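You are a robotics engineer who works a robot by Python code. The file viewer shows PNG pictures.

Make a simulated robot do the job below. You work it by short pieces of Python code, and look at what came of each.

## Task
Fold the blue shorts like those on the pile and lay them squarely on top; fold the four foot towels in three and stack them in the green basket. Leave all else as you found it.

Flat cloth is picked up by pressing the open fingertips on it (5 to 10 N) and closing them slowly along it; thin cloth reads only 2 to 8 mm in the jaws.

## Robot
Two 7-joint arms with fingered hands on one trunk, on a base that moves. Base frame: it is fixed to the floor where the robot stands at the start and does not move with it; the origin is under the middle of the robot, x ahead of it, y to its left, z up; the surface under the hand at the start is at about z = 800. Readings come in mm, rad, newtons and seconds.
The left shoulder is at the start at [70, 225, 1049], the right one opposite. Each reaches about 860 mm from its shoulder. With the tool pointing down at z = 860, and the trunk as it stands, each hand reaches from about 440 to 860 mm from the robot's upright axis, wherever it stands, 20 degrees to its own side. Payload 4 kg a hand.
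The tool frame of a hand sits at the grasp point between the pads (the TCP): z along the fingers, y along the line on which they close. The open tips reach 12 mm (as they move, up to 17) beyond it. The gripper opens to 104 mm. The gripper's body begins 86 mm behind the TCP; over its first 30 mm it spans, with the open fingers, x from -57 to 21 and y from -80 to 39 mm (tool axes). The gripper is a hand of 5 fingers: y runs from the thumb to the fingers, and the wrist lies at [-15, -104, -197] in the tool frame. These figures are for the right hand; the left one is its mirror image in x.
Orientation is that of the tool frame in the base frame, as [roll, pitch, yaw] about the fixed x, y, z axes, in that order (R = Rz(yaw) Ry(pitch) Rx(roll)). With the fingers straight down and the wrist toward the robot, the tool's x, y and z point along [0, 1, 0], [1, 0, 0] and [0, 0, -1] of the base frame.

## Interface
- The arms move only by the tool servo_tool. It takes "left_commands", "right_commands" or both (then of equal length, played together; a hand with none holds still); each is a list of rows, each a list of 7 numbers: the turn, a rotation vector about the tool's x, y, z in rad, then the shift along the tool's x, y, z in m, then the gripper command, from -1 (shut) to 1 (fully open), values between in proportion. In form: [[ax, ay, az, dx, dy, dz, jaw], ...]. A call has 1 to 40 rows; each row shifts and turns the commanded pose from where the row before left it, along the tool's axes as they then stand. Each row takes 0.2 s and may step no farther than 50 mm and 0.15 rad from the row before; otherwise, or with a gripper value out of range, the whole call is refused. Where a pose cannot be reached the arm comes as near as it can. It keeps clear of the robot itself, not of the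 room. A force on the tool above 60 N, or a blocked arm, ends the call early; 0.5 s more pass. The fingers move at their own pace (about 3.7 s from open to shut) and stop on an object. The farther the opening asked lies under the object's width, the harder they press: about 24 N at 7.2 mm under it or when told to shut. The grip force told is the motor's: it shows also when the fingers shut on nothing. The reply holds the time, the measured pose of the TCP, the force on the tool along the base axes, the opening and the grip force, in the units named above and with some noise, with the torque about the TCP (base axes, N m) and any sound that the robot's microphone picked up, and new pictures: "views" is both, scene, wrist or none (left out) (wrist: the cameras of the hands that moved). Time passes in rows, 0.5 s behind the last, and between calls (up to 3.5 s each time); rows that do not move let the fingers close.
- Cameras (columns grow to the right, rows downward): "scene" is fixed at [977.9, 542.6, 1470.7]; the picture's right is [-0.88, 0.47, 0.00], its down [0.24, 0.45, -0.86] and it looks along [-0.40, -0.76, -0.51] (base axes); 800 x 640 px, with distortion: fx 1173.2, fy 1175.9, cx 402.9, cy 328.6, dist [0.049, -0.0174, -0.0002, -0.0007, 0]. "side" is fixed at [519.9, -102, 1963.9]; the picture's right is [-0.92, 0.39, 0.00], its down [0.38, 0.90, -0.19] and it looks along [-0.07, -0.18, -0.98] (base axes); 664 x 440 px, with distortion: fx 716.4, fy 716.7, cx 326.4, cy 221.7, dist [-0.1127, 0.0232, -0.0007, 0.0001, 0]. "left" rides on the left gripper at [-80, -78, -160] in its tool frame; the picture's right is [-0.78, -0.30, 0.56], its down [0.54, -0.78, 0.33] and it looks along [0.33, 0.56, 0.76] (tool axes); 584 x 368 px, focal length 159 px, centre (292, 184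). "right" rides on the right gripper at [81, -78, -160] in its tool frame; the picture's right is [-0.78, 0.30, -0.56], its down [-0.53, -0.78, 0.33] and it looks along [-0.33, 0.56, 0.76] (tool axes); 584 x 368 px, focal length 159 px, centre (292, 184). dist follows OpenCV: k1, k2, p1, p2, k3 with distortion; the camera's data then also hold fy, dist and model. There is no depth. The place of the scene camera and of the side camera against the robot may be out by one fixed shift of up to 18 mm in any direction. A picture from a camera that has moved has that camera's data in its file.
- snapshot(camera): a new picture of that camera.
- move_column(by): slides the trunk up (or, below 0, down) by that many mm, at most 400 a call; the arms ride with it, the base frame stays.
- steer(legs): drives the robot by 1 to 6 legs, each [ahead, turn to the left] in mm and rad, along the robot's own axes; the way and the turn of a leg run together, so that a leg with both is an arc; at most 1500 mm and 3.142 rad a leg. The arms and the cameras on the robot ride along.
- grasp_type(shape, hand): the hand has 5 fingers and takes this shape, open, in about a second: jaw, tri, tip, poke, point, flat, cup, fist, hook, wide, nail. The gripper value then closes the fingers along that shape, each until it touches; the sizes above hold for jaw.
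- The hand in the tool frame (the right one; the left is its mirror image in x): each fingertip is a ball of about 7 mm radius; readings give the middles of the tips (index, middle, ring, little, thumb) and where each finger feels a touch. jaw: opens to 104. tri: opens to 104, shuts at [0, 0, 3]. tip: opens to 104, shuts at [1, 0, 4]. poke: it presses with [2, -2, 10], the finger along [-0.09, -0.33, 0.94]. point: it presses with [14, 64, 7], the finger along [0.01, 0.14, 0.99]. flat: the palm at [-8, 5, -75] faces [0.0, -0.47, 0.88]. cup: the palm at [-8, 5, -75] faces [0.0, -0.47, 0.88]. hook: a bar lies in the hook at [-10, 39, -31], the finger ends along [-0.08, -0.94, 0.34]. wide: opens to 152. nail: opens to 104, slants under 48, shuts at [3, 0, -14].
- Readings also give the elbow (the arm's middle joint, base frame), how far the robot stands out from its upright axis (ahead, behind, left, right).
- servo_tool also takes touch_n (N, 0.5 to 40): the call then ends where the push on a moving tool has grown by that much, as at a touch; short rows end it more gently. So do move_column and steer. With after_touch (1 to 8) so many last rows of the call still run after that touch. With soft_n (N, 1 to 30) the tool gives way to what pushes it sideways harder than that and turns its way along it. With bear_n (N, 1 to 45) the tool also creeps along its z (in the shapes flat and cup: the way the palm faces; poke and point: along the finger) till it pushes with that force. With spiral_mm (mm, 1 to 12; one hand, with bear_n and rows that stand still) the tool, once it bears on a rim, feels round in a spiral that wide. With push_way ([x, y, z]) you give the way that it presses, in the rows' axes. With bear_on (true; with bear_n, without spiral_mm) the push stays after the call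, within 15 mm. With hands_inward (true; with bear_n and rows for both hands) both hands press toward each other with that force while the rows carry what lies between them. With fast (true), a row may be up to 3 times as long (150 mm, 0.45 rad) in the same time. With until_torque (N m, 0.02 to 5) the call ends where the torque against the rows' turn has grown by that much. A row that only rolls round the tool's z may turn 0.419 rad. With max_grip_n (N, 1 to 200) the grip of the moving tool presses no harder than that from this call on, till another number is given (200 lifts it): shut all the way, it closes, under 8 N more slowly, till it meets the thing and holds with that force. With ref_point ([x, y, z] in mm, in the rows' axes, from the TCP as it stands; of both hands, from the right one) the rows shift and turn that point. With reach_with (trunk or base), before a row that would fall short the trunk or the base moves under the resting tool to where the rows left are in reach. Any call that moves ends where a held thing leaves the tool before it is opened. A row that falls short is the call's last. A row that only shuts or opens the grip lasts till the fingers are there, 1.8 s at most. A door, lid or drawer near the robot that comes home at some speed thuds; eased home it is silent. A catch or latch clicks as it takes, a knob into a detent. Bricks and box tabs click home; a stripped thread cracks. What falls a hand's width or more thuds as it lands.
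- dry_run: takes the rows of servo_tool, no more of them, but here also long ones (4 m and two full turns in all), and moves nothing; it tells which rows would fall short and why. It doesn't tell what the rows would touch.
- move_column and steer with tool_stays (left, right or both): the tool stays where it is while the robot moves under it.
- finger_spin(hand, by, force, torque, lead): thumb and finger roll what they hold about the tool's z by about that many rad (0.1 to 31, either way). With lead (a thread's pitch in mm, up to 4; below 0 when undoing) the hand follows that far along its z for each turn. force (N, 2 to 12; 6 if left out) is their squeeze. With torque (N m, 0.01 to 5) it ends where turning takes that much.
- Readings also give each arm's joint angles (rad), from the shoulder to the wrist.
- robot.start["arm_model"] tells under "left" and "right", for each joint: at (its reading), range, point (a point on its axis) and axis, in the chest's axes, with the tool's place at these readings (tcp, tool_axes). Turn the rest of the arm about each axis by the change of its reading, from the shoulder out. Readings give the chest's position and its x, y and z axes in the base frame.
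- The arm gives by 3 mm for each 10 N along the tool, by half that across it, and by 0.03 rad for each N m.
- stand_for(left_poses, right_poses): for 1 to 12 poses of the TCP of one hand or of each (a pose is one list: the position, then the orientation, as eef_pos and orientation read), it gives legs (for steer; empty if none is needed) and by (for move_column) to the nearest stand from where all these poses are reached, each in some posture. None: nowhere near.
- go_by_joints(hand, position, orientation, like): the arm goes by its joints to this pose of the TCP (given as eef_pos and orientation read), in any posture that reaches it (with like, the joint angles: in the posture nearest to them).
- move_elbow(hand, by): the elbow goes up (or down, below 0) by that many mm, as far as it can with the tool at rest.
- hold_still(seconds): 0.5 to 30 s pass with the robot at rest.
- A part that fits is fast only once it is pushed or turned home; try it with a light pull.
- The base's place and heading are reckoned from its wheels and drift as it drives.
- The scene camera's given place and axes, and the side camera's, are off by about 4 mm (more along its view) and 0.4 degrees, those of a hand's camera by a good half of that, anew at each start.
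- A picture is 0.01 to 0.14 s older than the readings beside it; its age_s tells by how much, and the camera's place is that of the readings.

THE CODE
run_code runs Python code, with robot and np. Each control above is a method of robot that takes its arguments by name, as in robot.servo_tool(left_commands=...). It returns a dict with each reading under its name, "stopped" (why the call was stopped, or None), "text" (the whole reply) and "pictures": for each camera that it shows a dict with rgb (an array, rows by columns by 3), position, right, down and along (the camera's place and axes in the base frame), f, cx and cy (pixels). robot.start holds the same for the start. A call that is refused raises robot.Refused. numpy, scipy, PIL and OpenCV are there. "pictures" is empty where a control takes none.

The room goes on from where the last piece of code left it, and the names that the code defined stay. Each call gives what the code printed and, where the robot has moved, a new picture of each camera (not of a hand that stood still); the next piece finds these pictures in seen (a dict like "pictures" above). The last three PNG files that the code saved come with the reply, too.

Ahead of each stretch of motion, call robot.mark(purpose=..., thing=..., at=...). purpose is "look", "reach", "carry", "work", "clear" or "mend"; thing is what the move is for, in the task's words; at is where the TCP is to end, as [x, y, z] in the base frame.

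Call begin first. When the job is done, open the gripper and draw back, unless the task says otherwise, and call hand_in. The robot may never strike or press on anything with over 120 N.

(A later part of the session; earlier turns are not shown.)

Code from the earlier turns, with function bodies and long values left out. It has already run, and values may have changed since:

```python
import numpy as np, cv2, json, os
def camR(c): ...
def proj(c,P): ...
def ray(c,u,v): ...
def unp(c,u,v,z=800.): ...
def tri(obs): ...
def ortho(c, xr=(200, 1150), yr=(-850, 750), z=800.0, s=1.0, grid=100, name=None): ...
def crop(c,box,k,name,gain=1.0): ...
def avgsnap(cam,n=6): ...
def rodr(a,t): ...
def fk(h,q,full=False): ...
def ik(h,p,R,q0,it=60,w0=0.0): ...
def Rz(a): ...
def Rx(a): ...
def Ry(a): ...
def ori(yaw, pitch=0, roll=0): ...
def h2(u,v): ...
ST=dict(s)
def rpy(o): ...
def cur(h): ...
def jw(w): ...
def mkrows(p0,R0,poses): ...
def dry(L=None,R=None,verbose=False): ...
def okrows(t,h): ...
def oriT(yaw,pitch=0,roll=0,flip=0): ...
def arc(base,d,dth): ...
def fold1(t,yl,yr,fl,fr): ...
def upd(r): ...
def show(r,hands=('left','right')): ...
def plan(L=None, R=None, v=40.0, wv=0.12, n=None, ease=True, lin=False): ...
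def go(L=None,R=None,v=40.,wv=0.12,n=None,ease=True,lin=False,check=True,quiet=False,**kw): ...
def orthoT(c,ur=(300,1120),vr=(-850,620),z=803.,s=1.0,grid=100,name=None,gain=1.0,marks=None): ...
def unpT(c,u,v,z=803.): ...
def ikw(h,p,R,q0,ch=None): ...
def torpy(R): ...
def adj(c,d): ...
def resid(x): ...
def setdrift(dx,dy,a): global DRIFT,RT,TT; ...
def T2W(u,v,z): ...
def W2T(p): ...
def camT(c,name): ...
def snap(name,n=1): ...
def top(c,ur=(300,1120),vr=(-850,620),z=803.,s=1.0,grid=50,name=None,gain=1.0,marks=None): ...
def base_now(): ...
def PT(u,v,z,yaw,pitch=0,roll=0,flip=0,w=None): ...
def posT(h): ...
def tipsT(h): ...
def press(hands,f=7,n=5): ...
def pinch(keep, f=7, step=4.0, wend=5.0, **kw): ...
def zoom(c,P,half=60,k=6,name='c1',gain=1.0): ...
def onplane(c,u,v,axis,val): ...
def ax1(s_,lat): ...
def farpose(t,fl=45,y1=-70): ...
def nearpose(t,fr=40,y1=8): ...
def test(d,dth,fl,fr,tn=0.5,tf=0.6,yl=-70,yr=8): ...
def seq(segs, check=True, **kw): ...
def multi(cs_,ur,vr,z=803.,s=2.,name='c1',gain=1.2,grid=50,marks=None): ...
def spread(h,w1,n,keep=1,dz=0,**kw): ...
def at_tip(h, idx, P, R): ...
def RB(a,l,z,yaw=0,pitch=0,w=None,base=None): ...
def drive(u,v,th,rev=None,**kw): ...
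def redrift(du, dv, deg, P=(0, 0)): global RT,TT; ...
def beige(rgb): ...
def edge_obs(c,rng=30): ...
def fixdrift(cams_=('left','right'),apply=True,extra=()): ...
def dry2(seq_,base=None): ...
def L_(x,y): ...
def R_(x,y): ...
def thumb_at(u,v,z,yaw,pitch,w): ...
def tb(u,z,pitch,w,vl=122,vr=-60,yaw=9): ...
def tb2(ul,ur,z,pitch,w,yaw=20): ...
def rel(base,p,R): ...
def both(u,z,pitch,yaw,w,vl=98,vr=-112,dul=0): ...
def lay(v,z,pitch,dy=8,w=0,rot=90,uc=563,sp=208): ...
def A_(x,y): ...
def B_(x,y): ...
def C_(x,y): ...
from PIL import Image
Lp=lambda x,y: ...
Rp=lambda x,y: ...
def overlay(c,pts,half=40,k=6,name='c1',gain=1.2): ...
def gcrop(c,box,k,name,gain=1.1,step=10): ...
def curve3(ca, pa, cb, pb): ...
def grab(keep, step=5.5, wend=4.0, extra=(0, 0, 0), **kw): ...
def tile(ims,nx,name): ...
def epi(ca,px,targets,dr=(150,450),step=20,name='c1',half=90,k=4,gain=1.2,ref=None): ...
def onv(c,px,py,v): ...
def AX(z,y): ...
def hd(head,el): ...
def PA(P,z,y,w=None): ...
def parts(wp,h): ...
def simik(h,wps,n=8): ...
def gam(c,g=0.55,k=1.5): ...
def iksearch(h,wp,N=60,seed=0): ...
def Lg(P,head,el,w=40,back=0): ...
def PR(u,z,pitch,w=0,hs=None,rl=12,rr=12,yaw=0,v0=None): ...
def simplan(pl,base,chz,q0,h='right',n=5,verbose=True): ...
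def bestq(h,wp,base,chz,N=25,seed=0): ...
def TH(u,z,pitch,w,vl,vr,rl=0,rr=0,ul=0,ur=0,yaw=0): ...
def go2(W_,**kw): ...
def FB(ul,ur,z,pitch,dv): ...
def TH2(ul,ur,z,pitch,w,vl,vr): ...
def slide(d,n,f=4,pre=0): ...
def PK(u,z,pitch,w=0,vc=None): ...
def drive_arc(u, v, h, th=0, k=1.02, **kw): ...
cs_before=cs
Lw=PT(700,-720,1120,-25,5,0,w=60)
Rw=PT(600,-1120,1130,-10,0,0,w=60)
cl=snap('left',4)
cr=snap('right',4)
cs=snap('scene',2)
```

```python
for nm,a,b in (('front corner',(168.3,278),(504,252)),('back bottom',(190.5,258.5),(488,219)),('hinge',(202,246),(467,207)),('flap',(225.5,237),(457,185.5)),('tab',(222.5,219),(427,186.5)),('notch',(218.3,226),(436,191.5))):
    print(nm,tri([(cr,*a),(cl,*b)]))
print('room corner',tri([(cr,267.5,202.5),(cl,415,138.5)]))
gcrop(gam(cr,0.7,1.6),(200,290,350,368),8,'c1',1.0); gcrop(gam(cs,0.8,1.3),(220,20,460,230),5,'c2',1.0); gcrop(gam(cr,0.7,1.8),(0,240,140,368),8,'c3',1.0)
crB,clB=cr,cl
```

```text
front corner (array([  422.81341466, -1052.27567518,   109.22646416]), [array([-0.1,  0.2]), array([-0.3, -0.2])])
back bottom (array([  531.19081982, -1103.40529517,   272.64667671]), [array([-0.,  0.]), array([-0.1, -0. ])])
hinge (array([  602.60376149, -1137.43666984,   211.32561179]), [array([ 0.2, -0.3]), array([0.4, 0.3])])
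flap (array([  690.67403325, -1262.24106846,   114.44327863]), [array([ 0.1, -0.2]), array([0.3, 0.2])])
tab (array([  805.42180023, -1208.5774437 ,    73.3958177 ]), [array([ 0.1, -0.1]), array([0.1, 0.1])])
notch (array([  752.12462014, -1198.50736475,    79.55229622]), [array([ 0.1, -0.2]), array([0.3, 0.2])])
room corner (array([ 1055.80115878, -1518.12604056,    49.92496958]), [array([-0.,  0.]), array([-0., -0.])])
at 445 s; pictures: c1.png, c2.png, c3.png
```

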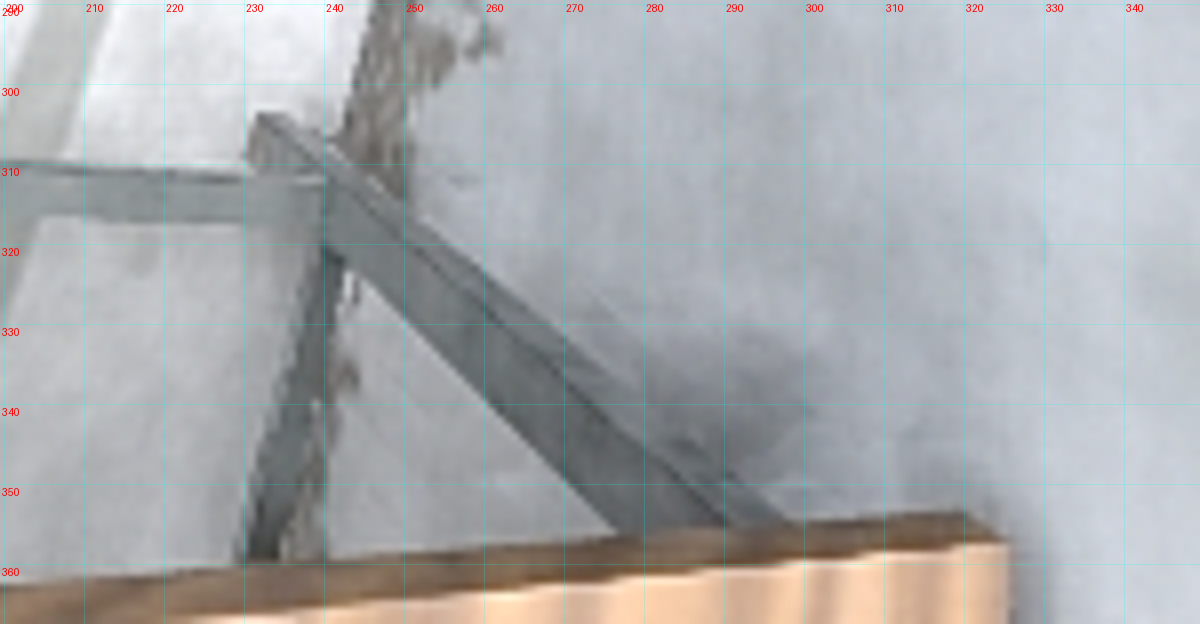

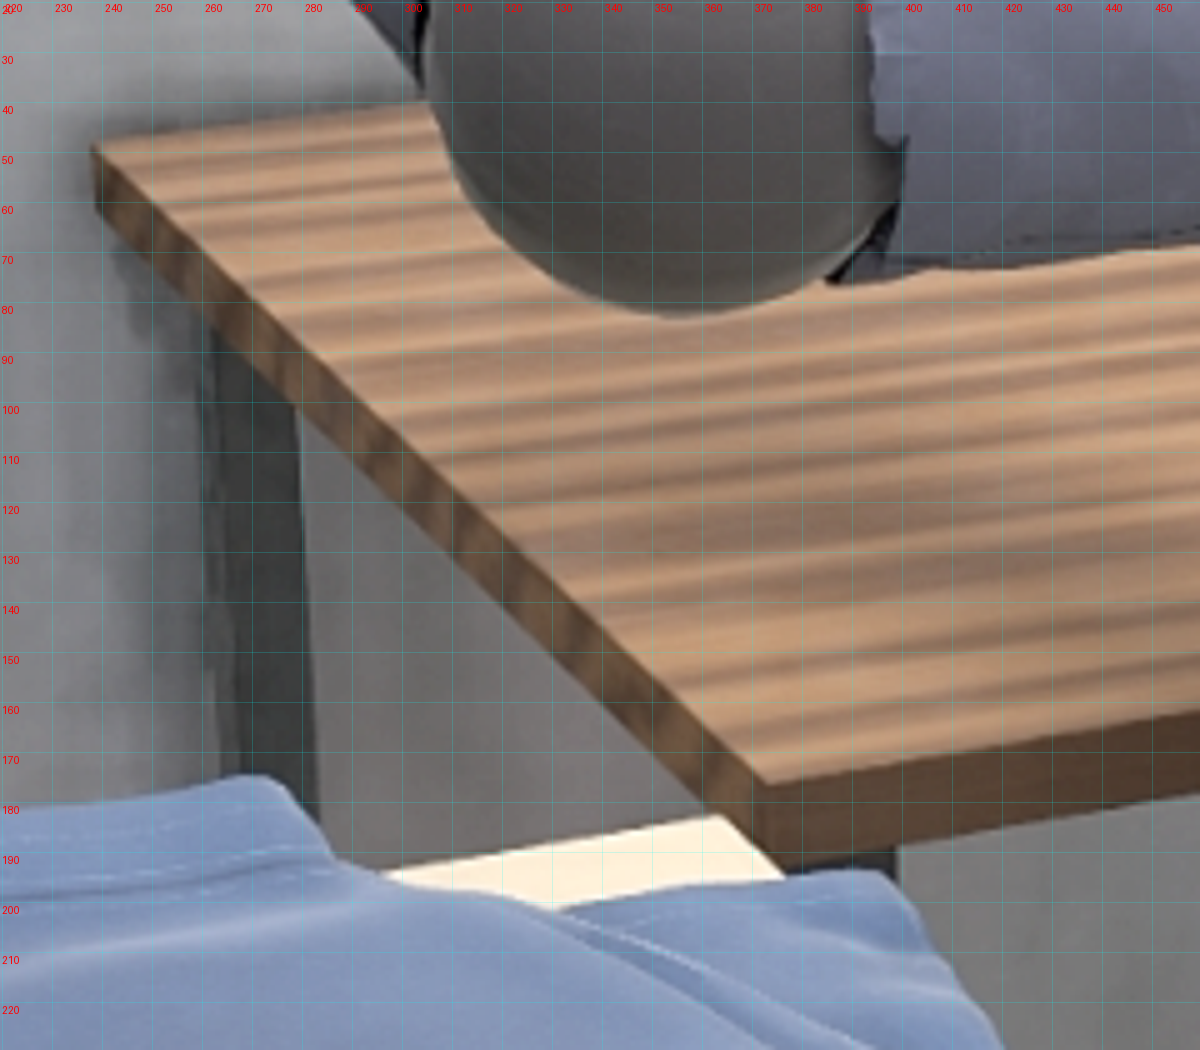

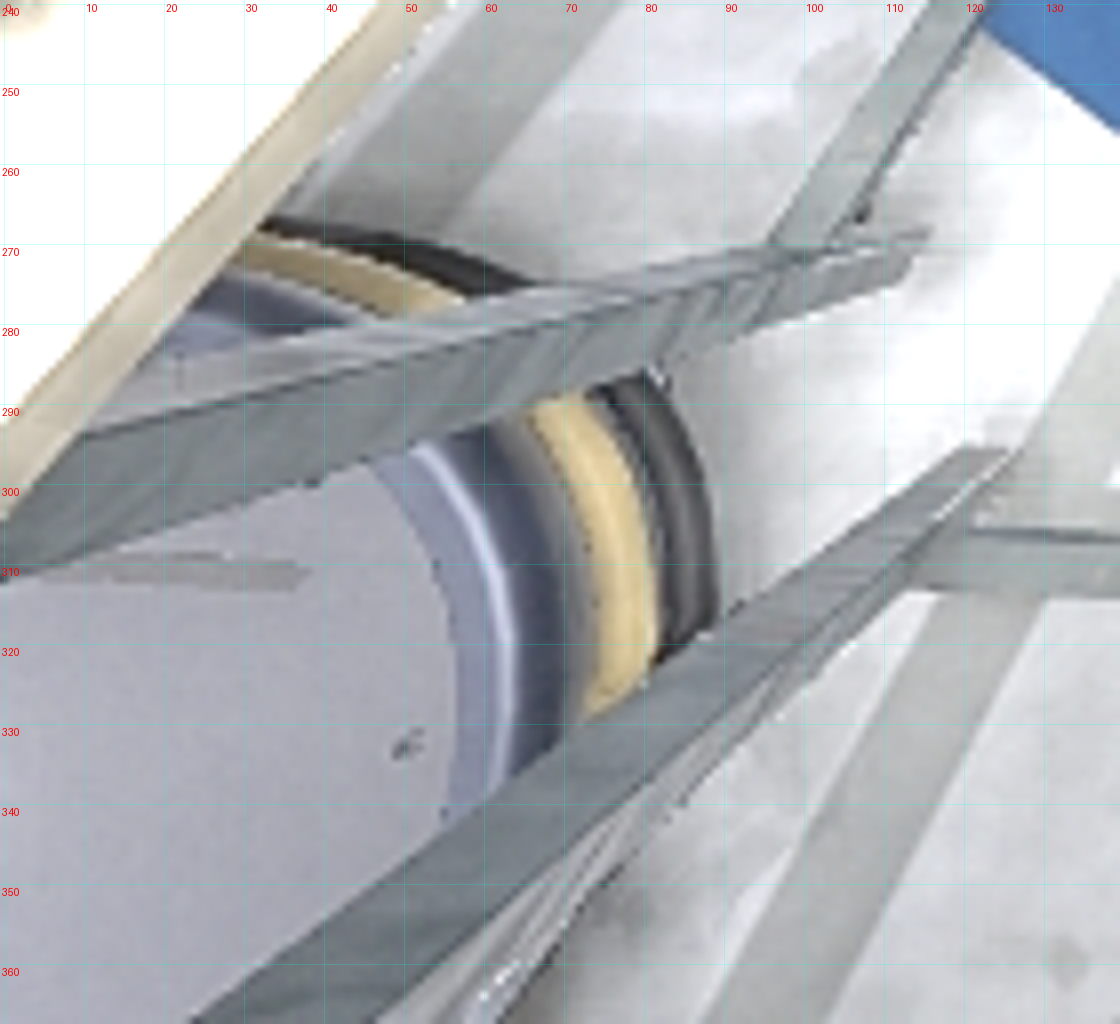

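```python
print(tri([(cs,238,48.3),(cr,325.3,357.3)]),tri([(cs,238.8,61),(cr,320,353.5)]))
im0=np.asarray(Image.open('/tmp/scene.png')); c0=dict(cs); c0['rgb']=im0
print(cs_before['rgb'].shape)
gcrop(gam(c0,0.7,1.5),(260,0,600,190),4,'c1',1.0,step=20)
gcrop(gam(cs_before,0.7,1.5),(260,0,600,190),4,'c2',1.0,step=20)
for nm,px in (('main FR leg',[(115.5,268),(111,274.5)]),('main RR leg',[(165.5,189),(160,188)]),('side FL leg',[(126,296),(120,295.5)]),('side RL leg',[(231.5,303.5),(230,310)])):
    print(nm,[unp(cr,*p,0).round() for p in px])
```

```text
(array([  341.45382785, -1535.00610159,   793.96336059]), [array([ 2.7, -0.7]), array([ 0.1, -2.5])]) (array([  341.36091818, -1536.34208685,   769.03645015]), [array([ 2.7, -0.6]), array([ 0.2, -2.3])])
(640, 800, 3)
main FR leg [array([ 429., -808.,    0.]), array([ 399., -806.,    0.])]
main RR leg [array([ 902., -809.,    0.]), array([ 897., -780.,    0.])]
side FL leg [array([ 315., -911.,    0.]), array([ 316., -887.,    0.])]
side RL leg [array([  316., -1466.,     0.]), array([  282., -1468.,     0.])]
at 445 s; pictures: c1.png, c2.png
```

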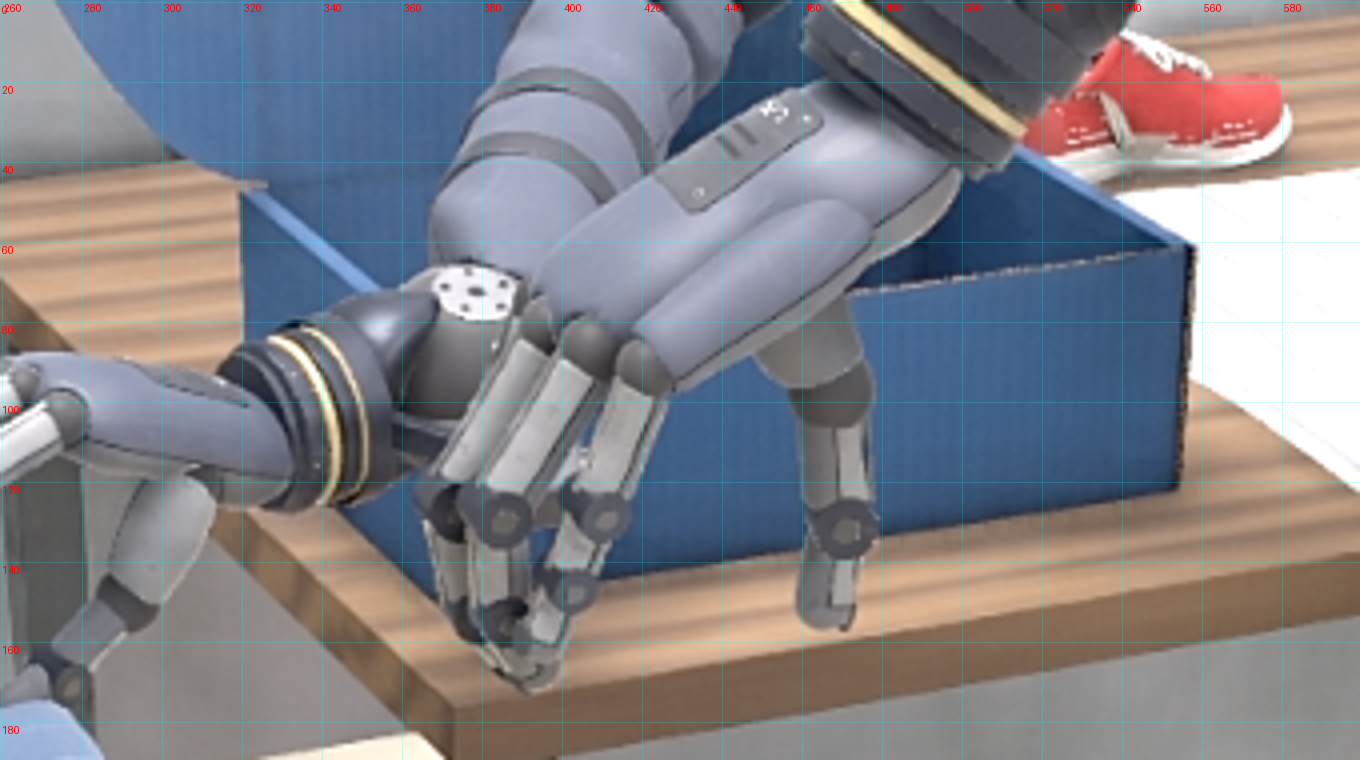

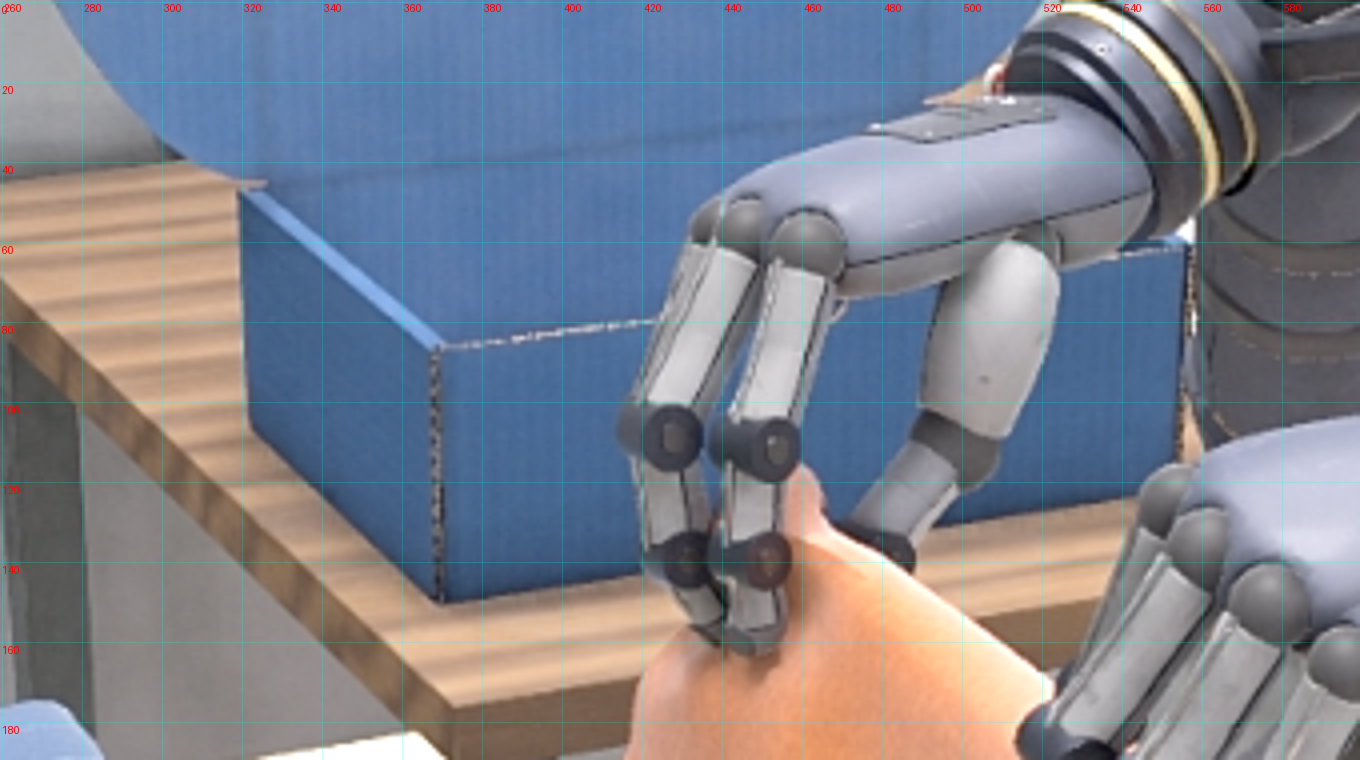

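```python
BOX0=[unp(cs,*p,800) for p in ((370,150.5),(554.5,121.5),(322,106.5))]; print(np.round(BOX0))
OBS={'mainTop':((361,1062),(-834,553),(765,800)),'mainFR':((397,431),(-808,-774),(0,765)),'mainRR':((897,932),(-810,-776),(0,765)),
 'mainRail':((400,930),(-808,-774),(160,200)),'sideTop':((-1200,350),(-1520,-848),(770,800)),'sideFL':((281,317),(-917,-883),(0,772)),'sideRL':((281,317),(-1500,-1464),(0,772)),
 'sideRail':((281,317),(-1500,-885),(160,200)),'sideRear':((-1200,317),(-1500,-1464),(160,200)),'floor':((-3000,3000),(-3000,3000),(-100,0)),'wallR':((-3000,3000),(-1700,-1520),(0,3000)),'wallF':((1062,1300),(-3000,3000),(0,3000)),
 'pile':((375,705),(-800,-515),(800,866)),'basket':((778,1008),(-834,-473),(800,915))}
def dbox(P,b):
    lo=np.array([x[0] for x in b]); hi=np.array([x[1] for x in b]); return np.linalg.norm(np.maximum(np.maximum(lo-P,P-hi),0),axis=-1)
def armspheres(h,q,base,chz):
    Rb=Rz(np.radians(base[2])); b=np.array([base[0],base[1],chz]); p,R,pts,ax=fk(h,q,True); s=1 if h=='right' else -1
    sh,el,wr=pts[1],pts[3],pts[5]; S=[]
    for t in np.linspace(0,1,7): S.append((*(sh+(el-sh)*t),78-14*t)); S.append((*(el+(wr-el)*t),62-16*t))
    for v,r in (((-15,-65,-145),40),((-17,-25,-115),38),((-38,5,-90),26),((3,5,-90),26),((-38,35,-50),20),((3,35,-50),20),((-35,28,-10),16),((0,28,-5),14),((0,-28,-5),12),((0,-48,-70),22),((81,-78,-160),24),((40,-85,-175),14)):
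        S.append((*(p+R@(np.array(v)*[s,1,1])),r))
    S=np.array(S); S[:,:3]=S[:,:3]@Rb.T+b; return S
def clear(S,skip=()):
    return min((round(float((dbox(S[:,:3],b)-S[:,3]).min())),k) for k,b in OBS.items() if k not in skip)
a_=np.array([0.43,0.903,0]); b_=np.array([0.903,-0.43,0]); d_=b_*0.8-[0,0,0.6]; n_=b_*0.6+[0,0,0.8]
Hh=np.array([603,-1137,160.]); G=Hh+75*d_-50*a_
def search(h,wp,base,chz,N=30,seed=0):
    out=[]
    for mg,q,e in bestq(h,wp,base,chz,N,seed): out.append((clear(armspheres(h,q,base,chz)),round(mg,2),q.round(2).tolist(),e.round().tolist()))
    return sorted(out,key=lambda x:-(min(x[0][0],45)+60*min(x[1],0.5)))
for base in ((20,-790,-15),(50,-740,-30),(-20,-800,0),(0,-830,-40)):
    for nm,phi,sg in (('A',40,1),('B',20,-1),('B',35,-1)):
        z_=np.cos(np.radians(phi))*d_+np.sin(np.radians(phi))*a_
        o=search('right',PA(G,z_,sg*n_,40),base,530,N=16); print(base,nm,phi,o[0] if o else None)
```

```text
[[  314.  -943.   800.]
 [   -3.  -941.   800.]
 [  315. -1153.   800.]]
(20, -790, -15) A 40 ((-28, 'sideRail'), np.float64(0.69), [0.85, 0.55, -1.69, 0.72, 1.35, 0.91, 0.51], [200.0, -1232.0, 337.0])
(20, -790, -15) B 20 ((81, 'floor'), np.float64(0.97), [1.1, 0.58, -1.4, 1.01, -1.75, 0.93, 0.32], [236.0, -1250.0, 404.0])
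(20, -790, -15) B 35 ((81, 'floor'), np.float64(0.83), [0.94, 0.53, -0.98, 0.86, -1.7, 1.07, -0.19], [224.0, -1237.0, 366.0])
(50, -740, -30) A 40 None
(50, -740, -30) B 20 ((81, 'floor'), np.float64(0.51), [1.11, 0.16, -1.16, 0.55, -1.85, 1.04, -0.07], [239.0, -1149.0, 391.0])
(50, -740, -30) B 35 None
(-20, -800, 0) A 40 ((-17, 'sideRail'), np.float64(0.81), [0.79, 0.8, -1.72, 0.84, 1.58, 1.01, 0.43], [221.0, -1248.0, 357.0])
(-20, -800, 0) B 20 ((81, 'floor'), np.float64(1.09), [1.07, 0.89, -1.43, 1.13, -1.67, 0.84, 0.4], [247.0, -1269.0, 426.0])
(-20, -800, 0) B 35 ((81, 'floor'), np.float64(0.96), [0.77, 0.82, -0.82, 1.0, -1.66, 1.03, -0.13], [223.0, -1256.0, 370.0])
(0, -830, -40) A 40 None
(0, -830, -40) B 20 None
(0, -830, -40) B 35 None
at 445 s; pictures: none, as the robot has not moved
```

```python
robot.mark(purpose='mend',thing='shoe box',at=T2W(635,-1207,120).round().tolist())
go(L=[RB(540,260,1130,0,10,w=60)],R=[RB(540,-170,1130,20,10,w=45)])
print(W2T(ST['left_elbow']).round(),W2T(ST['right_elbow']).round())
```

```text
rows 12, wall 4s; err {'left': [17.3, 12.1, 0.9], 'right': [18.2, 12.0, 0.4]}
t=448.2 stopped=None
 left: T[680.5, -341.2, 1130.9] F=[-1.9, -1.4, 1.9] w=60.0 g=0.0 elbowT=[404.0, -100.0, 1141.0]
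 right: T[672.9, -771.3, 1130.4] F=[-0.7, -1.2, -0.3] w=45.6 g=0.0 elbowT=[450.0, -1022.0, 1084.0]
  left joints allow a turn about the tool's z of: [3.491, -2.443]
  right joints allow a turn about the tool's z of: [2.793, -3.316]
[ 404. -100. 1141.] [  450. -1022.  1084.]
at 448 s; pictures: scene, right, left, side
```

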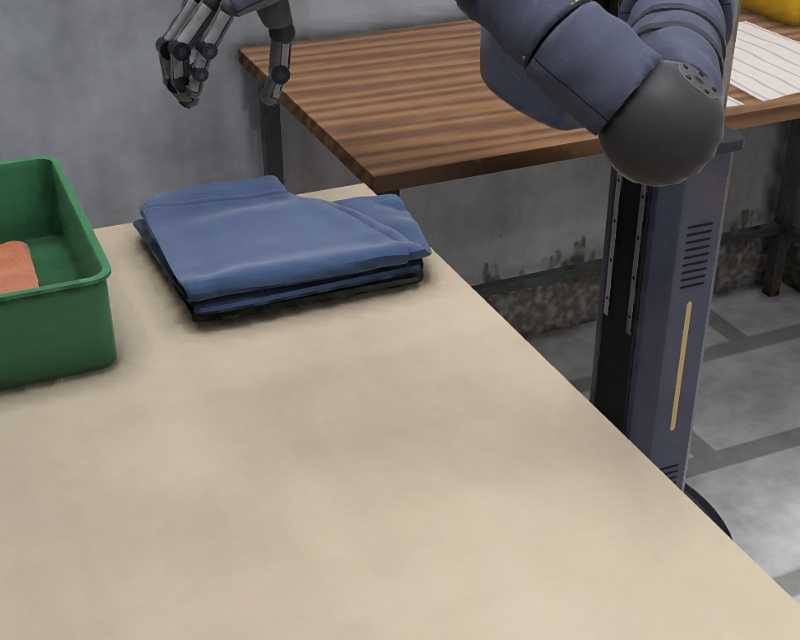

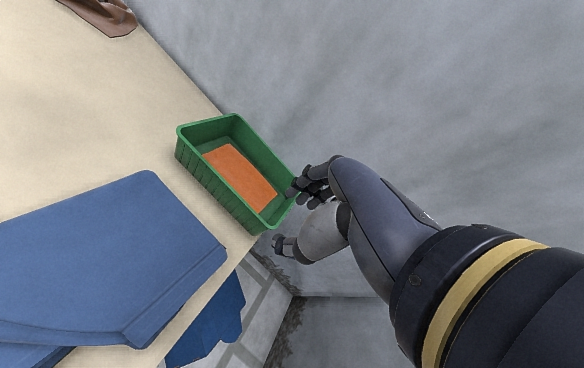

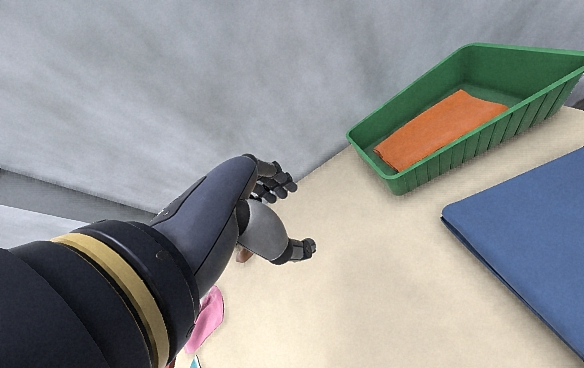

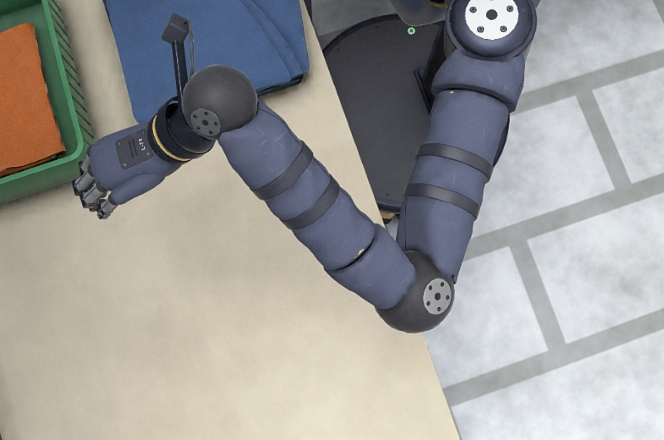

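```python
print(base_now())
print(OBS)
print(ST.keys() if hasattr(ST,'keys') else ST)
```

```text
(np.float64(136.2), np.float64(-591.1), np.float64(-1.13))
{'mainTop': ((361, 1062), (-834, 553), (765, 800)), 'mainFR': ((397, 431), (-808, -774), (0, 765)), 'mainRR': ((897, 932), (-810, -776), (0, 765)), 'mainRail': ((400, 930), (-808, -774), (160, 200)), 'sideTop': ((-1200, 350), (-1520, -848), (770, 800)), 'sideFL': ((281, 317), (-917, -883), (0, 772)), 'sideRL': ((281, 317), (-1500, -1464), (0, 772)), 'sideRail': ((281, 317), (-1500, -885), (160, 200)), 'sideRear': ((-1200, 317), (-1500, -1464), (160, 200)), 'floor': ((-3000, 3000), (-3000, 3000), (-100, 0)), 'wallR': ((-3000, 3000), (-1700, -1520), (0, 3000)), 'wallF': ((1062, 1300), (-3000, 3000), (0, 3000)), 'pile': ((375, 705), (-800, -515), (800, 866)), 'basket': ((778, 1008), (-834, -473), (800, 915))}
dict_keys(['stopped', 'text', 'time_s', 'left_eef_pos', 'left_orientation', 'left_wrist_force', 'left_ft_torque', 'left_grip_width', 'left_grasp_force', 'left_shape', 'left_fingertips', 'left_joint angles', 'left_elbow', 'right_eef_pos', 'right_orientation', 'right_wrist_force', 'right_ft_torque', 'right_grip_width', 'right_grasp_force', 'right_shape', 'right_fingertips', 'right_joint angles', 'right_elbow', 'trunk travel left (down, up)', 'robot x, y, heading', 'stands out', 'chest position', 'chest axes', 'pictures', 'arm_model', "left joints allow a turn about the tool's z of", "right joints allow a turn about the tool's z of", 'left_mean force', 'right_mean force', 'stopped in row 11 (left hand)', 'cut short', 'right_touch', 'stopped in row 4 (left hand)', 'the right forearm leant on something, up to 14 N', 'heard'])
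at 448 s; pictures: none, as the robot has not moved
```

```python
from PIL import Image
ims={}
for c in ['scene','side','left','right']:
    r=robot.snapshot(camera=c)
    p=r['pictures'][c]
    ims[c]=p
    Image.fromarray(p['rgb']).save(f'/tmp/now_{c}.png')
im=Image.new('RGB',(1168,368))
im.paste(Image.fromarray(ims['left']['rgb']),(0,0)); im.paste(Image.fromarray(ims['right']['rgb']),(584,0))
im.save('/tmp/now_hands.png')
Image.fromarray(ims['scene']['rgb']).save('/tmp/now_scene.png')
Image.fromarray(ims['side']['rgb']).resize((1328,880),Image.LANCZOS).save('/tmp/now_side.png')
import time
print(r['text'])
```

```text
taken
at 448 s; pictures: now_hands.png, now_scene.png, now_side.png
```

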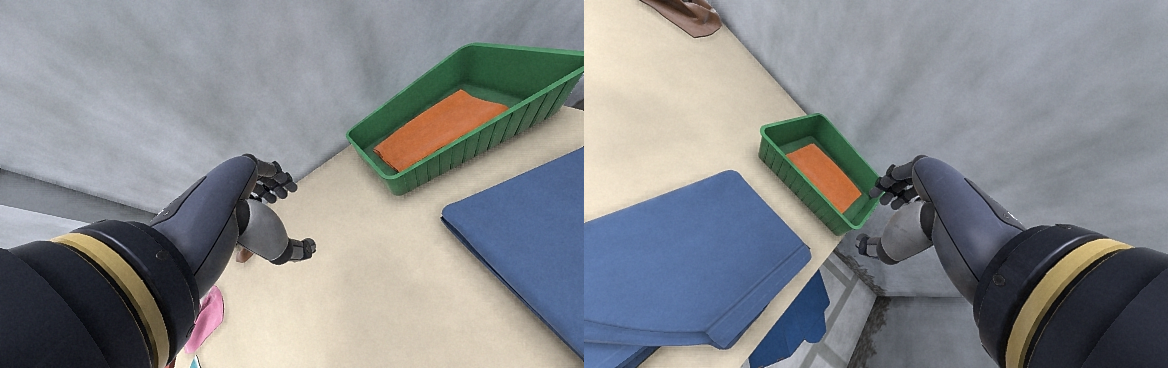

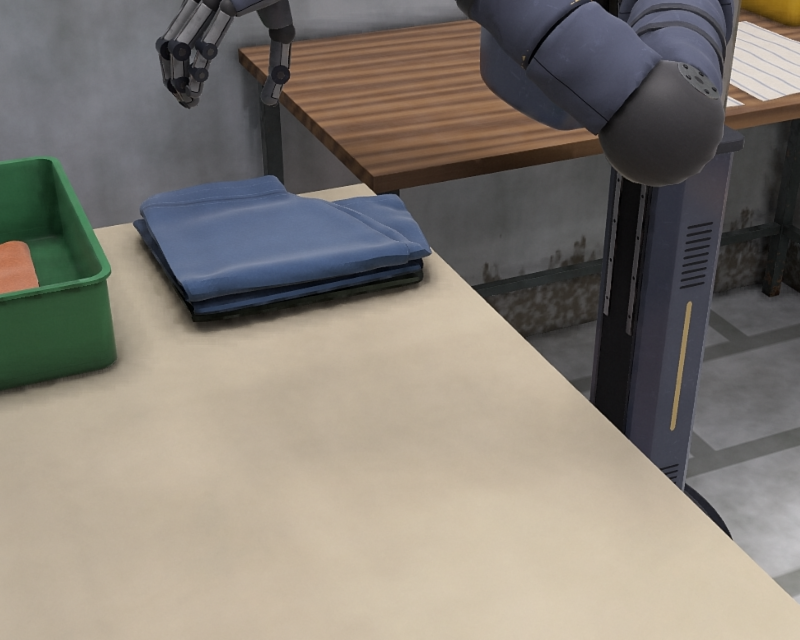

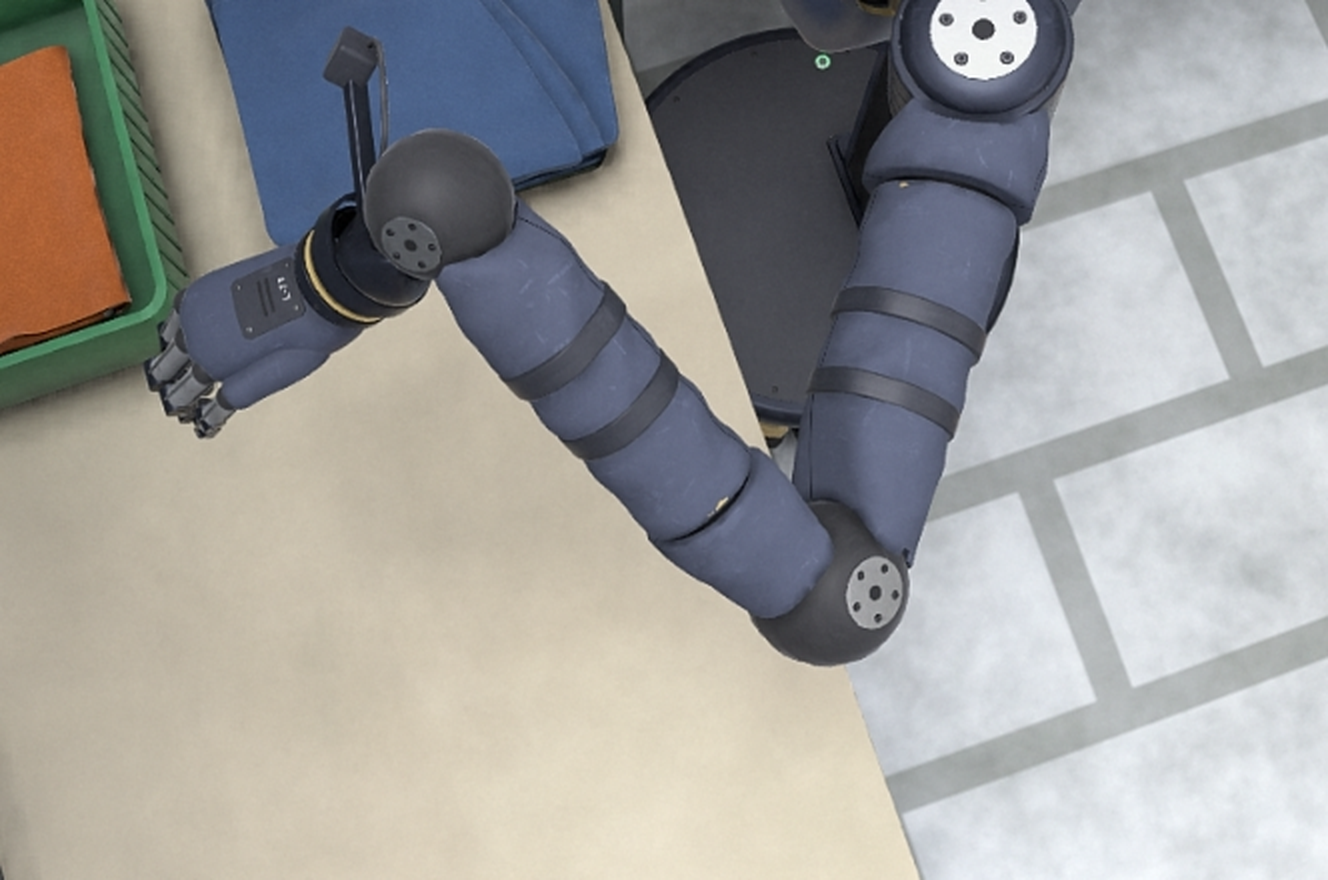

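```python
import os,glob
print(sorted([(round(os.path.getmtime(f)-time.time()),os.path.basename(f)) for f in glob.glob('/tmp/*.png')])[:200])
cams=[k for k,v in globals().items() if isinstance(v,dict) and 'rgb' in v]
print([(k,globals()[k].get('name'),np.round(globals()[k]['position']).tolist()) for k in cams])
```

```text
[(-8788, 'start_scene.png'), (-8787, 'start_left.png'), (-8787, 'start_right.png'), (-8786, 'start_side.png'), (-8767, 'o_scene.png'), (-8767, 'o_side.png'), (-8766, 'o_left.png'), (-8765, 'o_right.png'), (-3107, 'scene.png'), (-3107, 'side.png'), (-3098, 'o1.png'), (-3098, 'o2.png'), (-3087, 'l1.png'), (-3086, 'r1.png'), (-252, 'c3.png'), (-237, 'c1.png'), (-236, 'c2.png'), (-23, 'now_left.png'), (-22, 'now_hands.png'), (-22, 'now_right.png'), (-22, 'now_scene.png'), (-21, 'now_side.png')]
[('p', None, [484.0, -771.0, 1275.0]), ('cl', 'left', [585.0, -756.0, 1272.0]), ('cr', 'right', [536.0, -1030.0, 1288.0]), ('cs', 'scene', [924.0, 608.0, 1463.0]), ('cd', 'side', [524.0, -60.0, 1967.0]), ('cl0', 'left', [926.0, -247.0, 1010.0]), ('crA', 'right', [686.0, -413.0, 1276.0]), ('cs_before', 'scene', [924.0, 608.0, 1463.0]), ('crB', 'right', [536.0, -1030.0, 1288.0]), ('clB', 'left', [585.0, -756.0, 1272.0]), ('c0', 'scene', [924.0, 608.0, 1463.0])]
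at 448 s; pictures: none, as the robot has not moved
```

View /tmp/o_left.png

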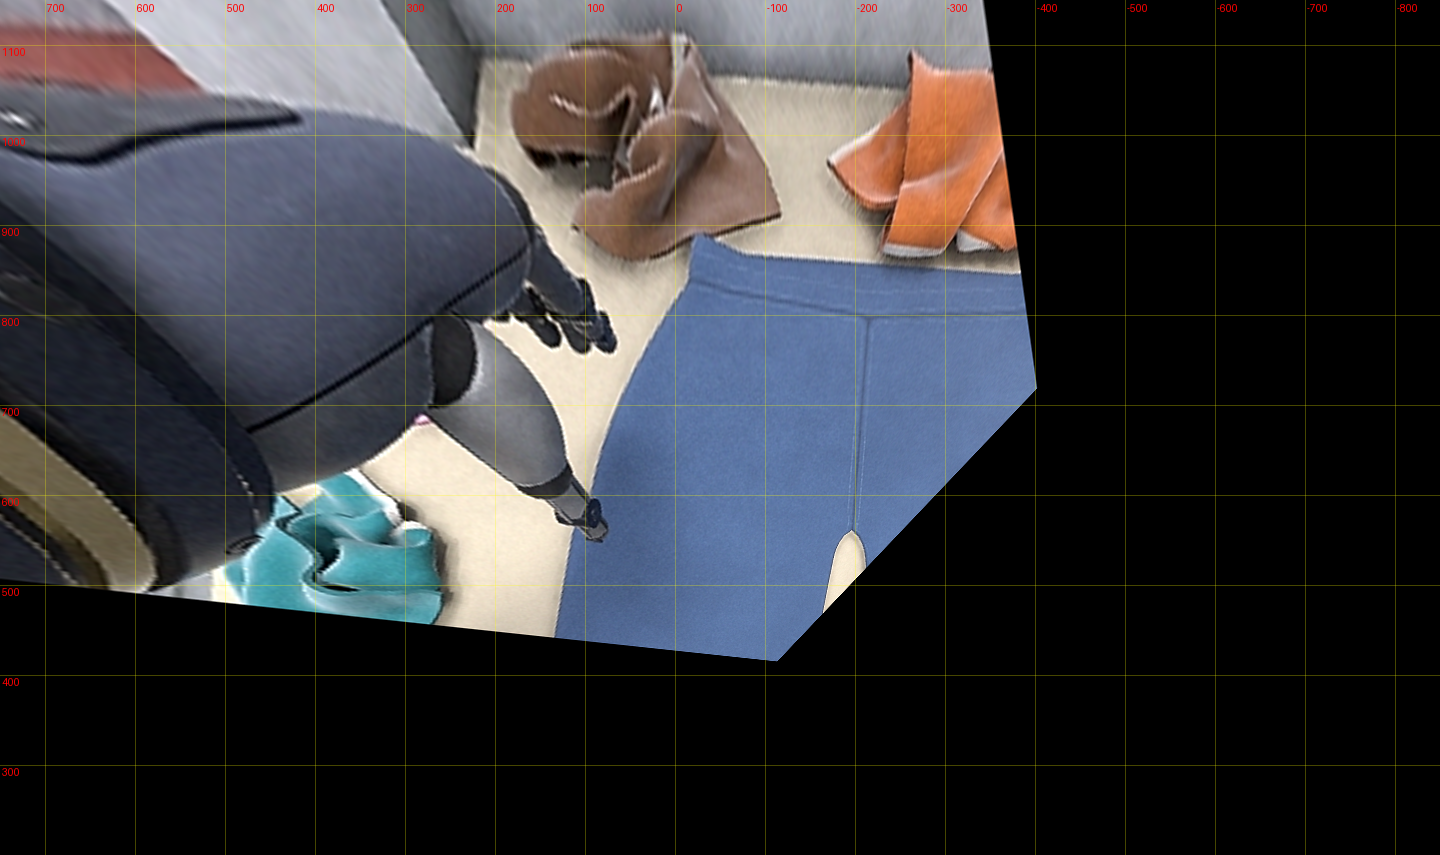

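View /tmp/start_scene.png

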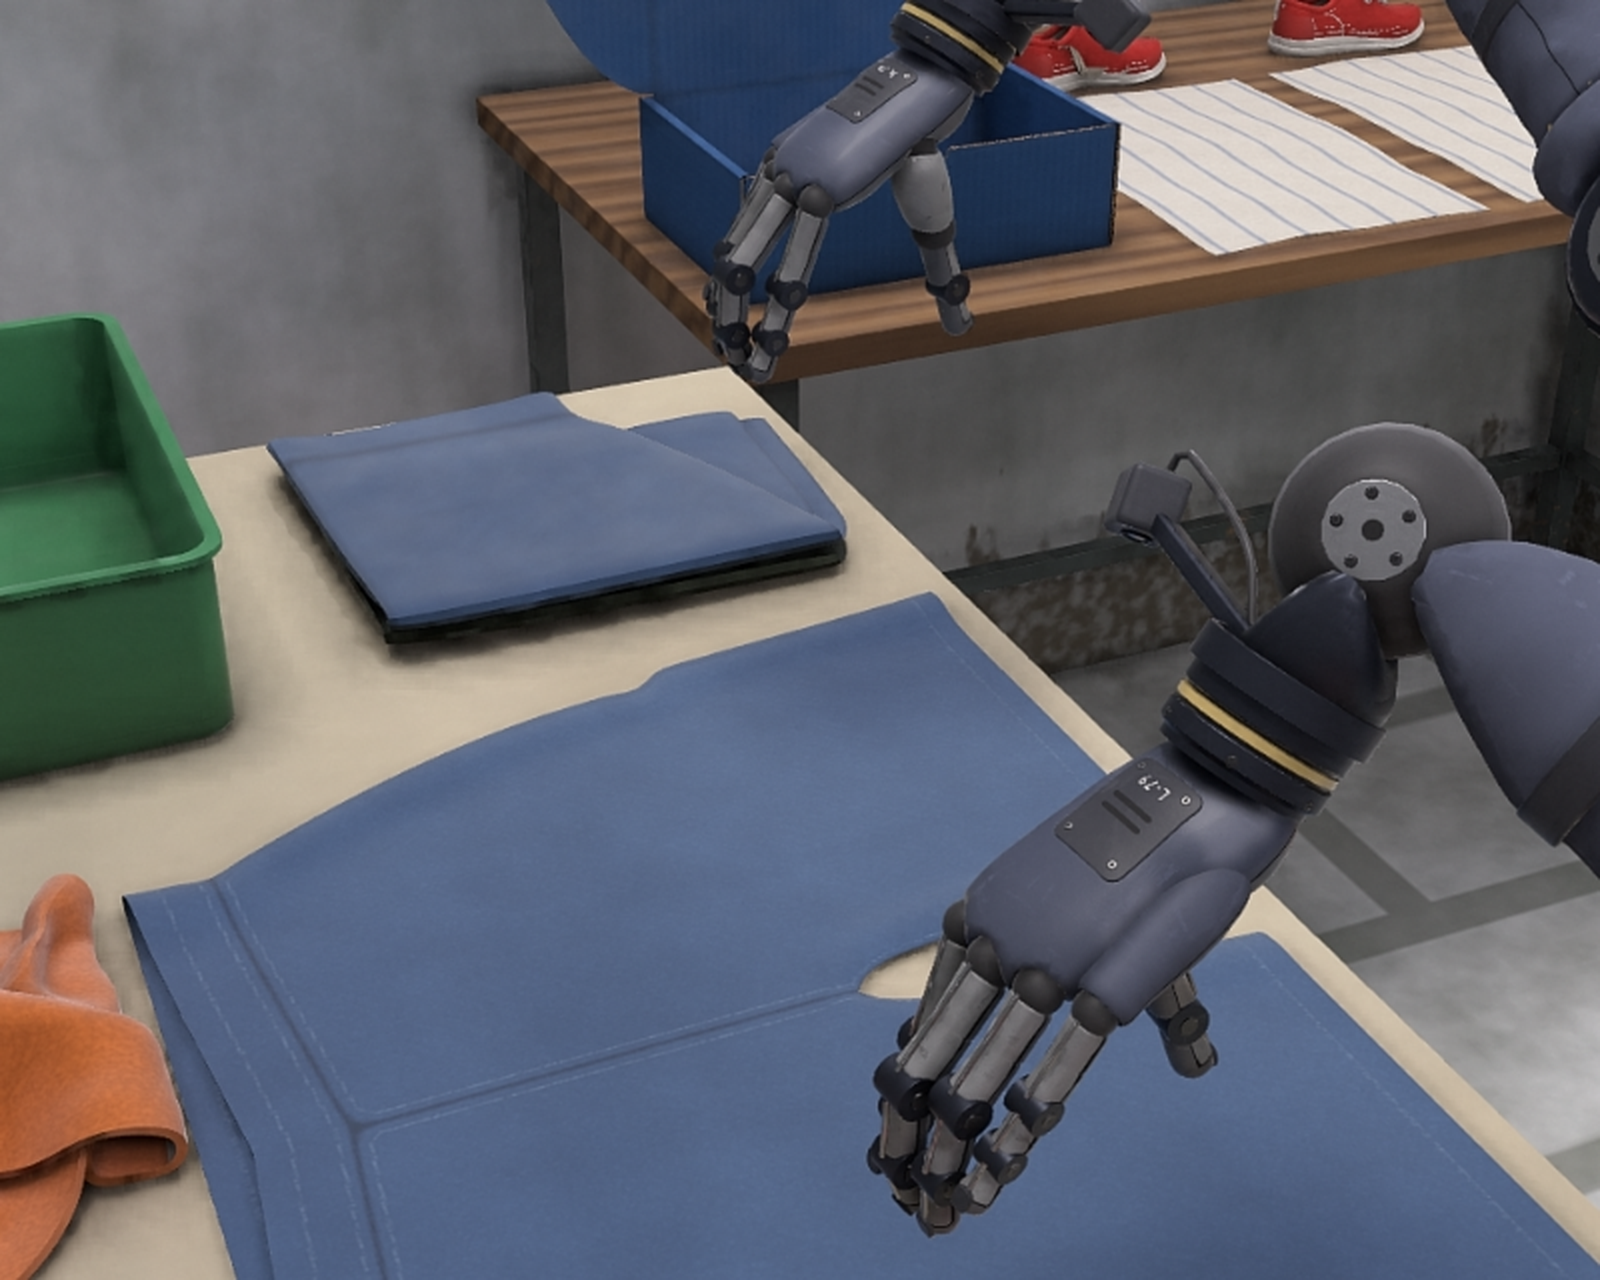

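View /tmp/o_side.png

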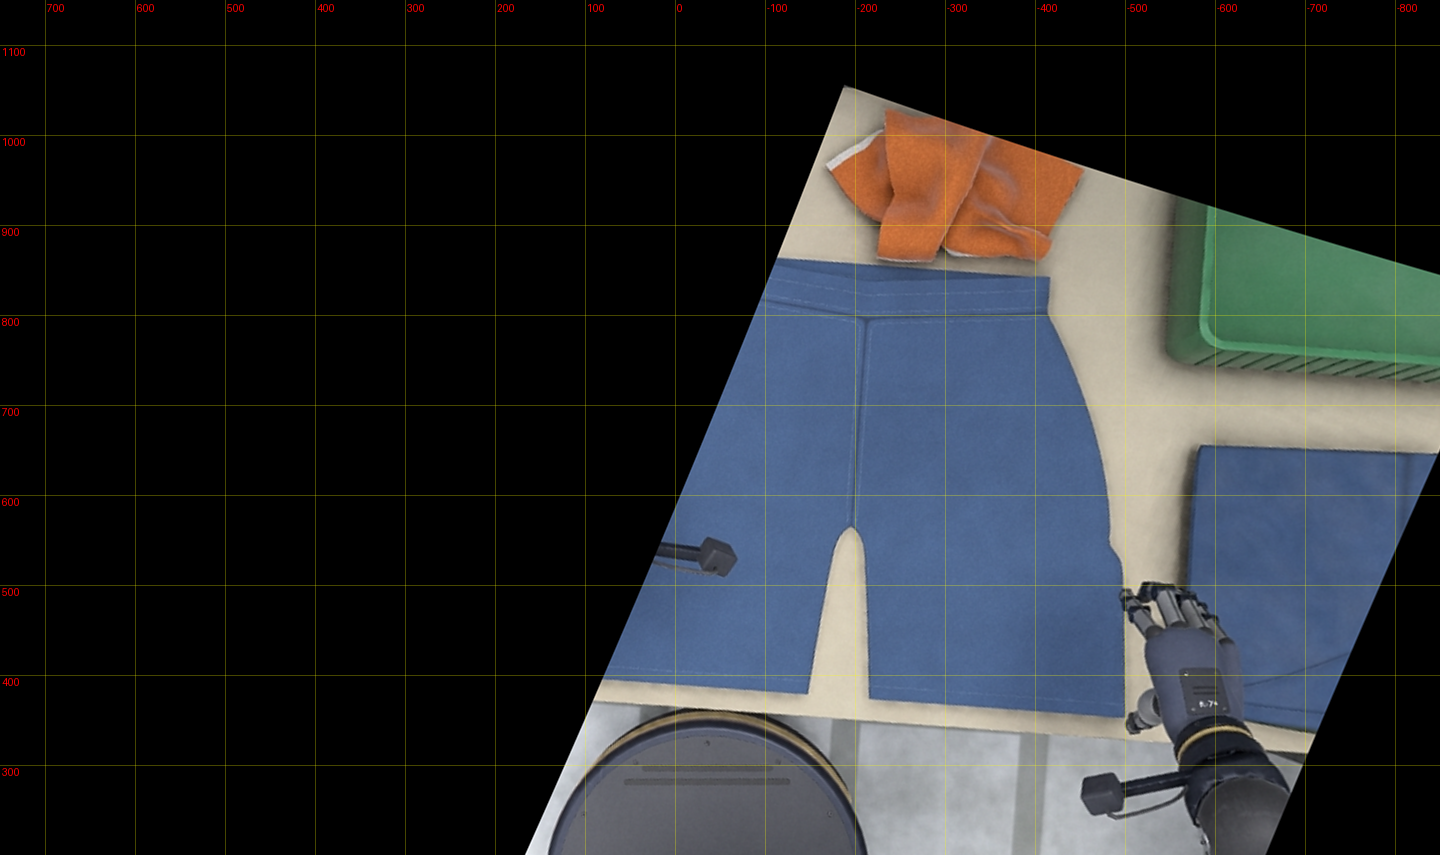

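```python
print(ST['stands out'])
robot.mark(purpose='reach',thing='brown foot towel',at=T2W(860,40,900).round().tolist())
r=drive(200,30,0,rev=False)
```

```text
[600.0, 270.0, 580.0, 500.0]
legs [[0.0, 1.49], [624.37, 0.0], [0.0, -1.47]] base (np.float64(176.3), np.float64(39.6), np.float64(-0.47)) wall 13s
t=459.2 stopped=None
 left: T[718.4, 295.6, 1130.6] F=[-0.1, -1.8, 0.5] w=60.0 g=0.1 elbowT=[439.0, 533.0, 1140.0]
 right: T[715.2, -134.7, 1130.2] F=[-1.7, -1.6, -0.8] w=45.6 g=0.1 elbowT=[496.0, -388.0, 1084.0]
at 459 s; pictures: scene, right, left, side
```

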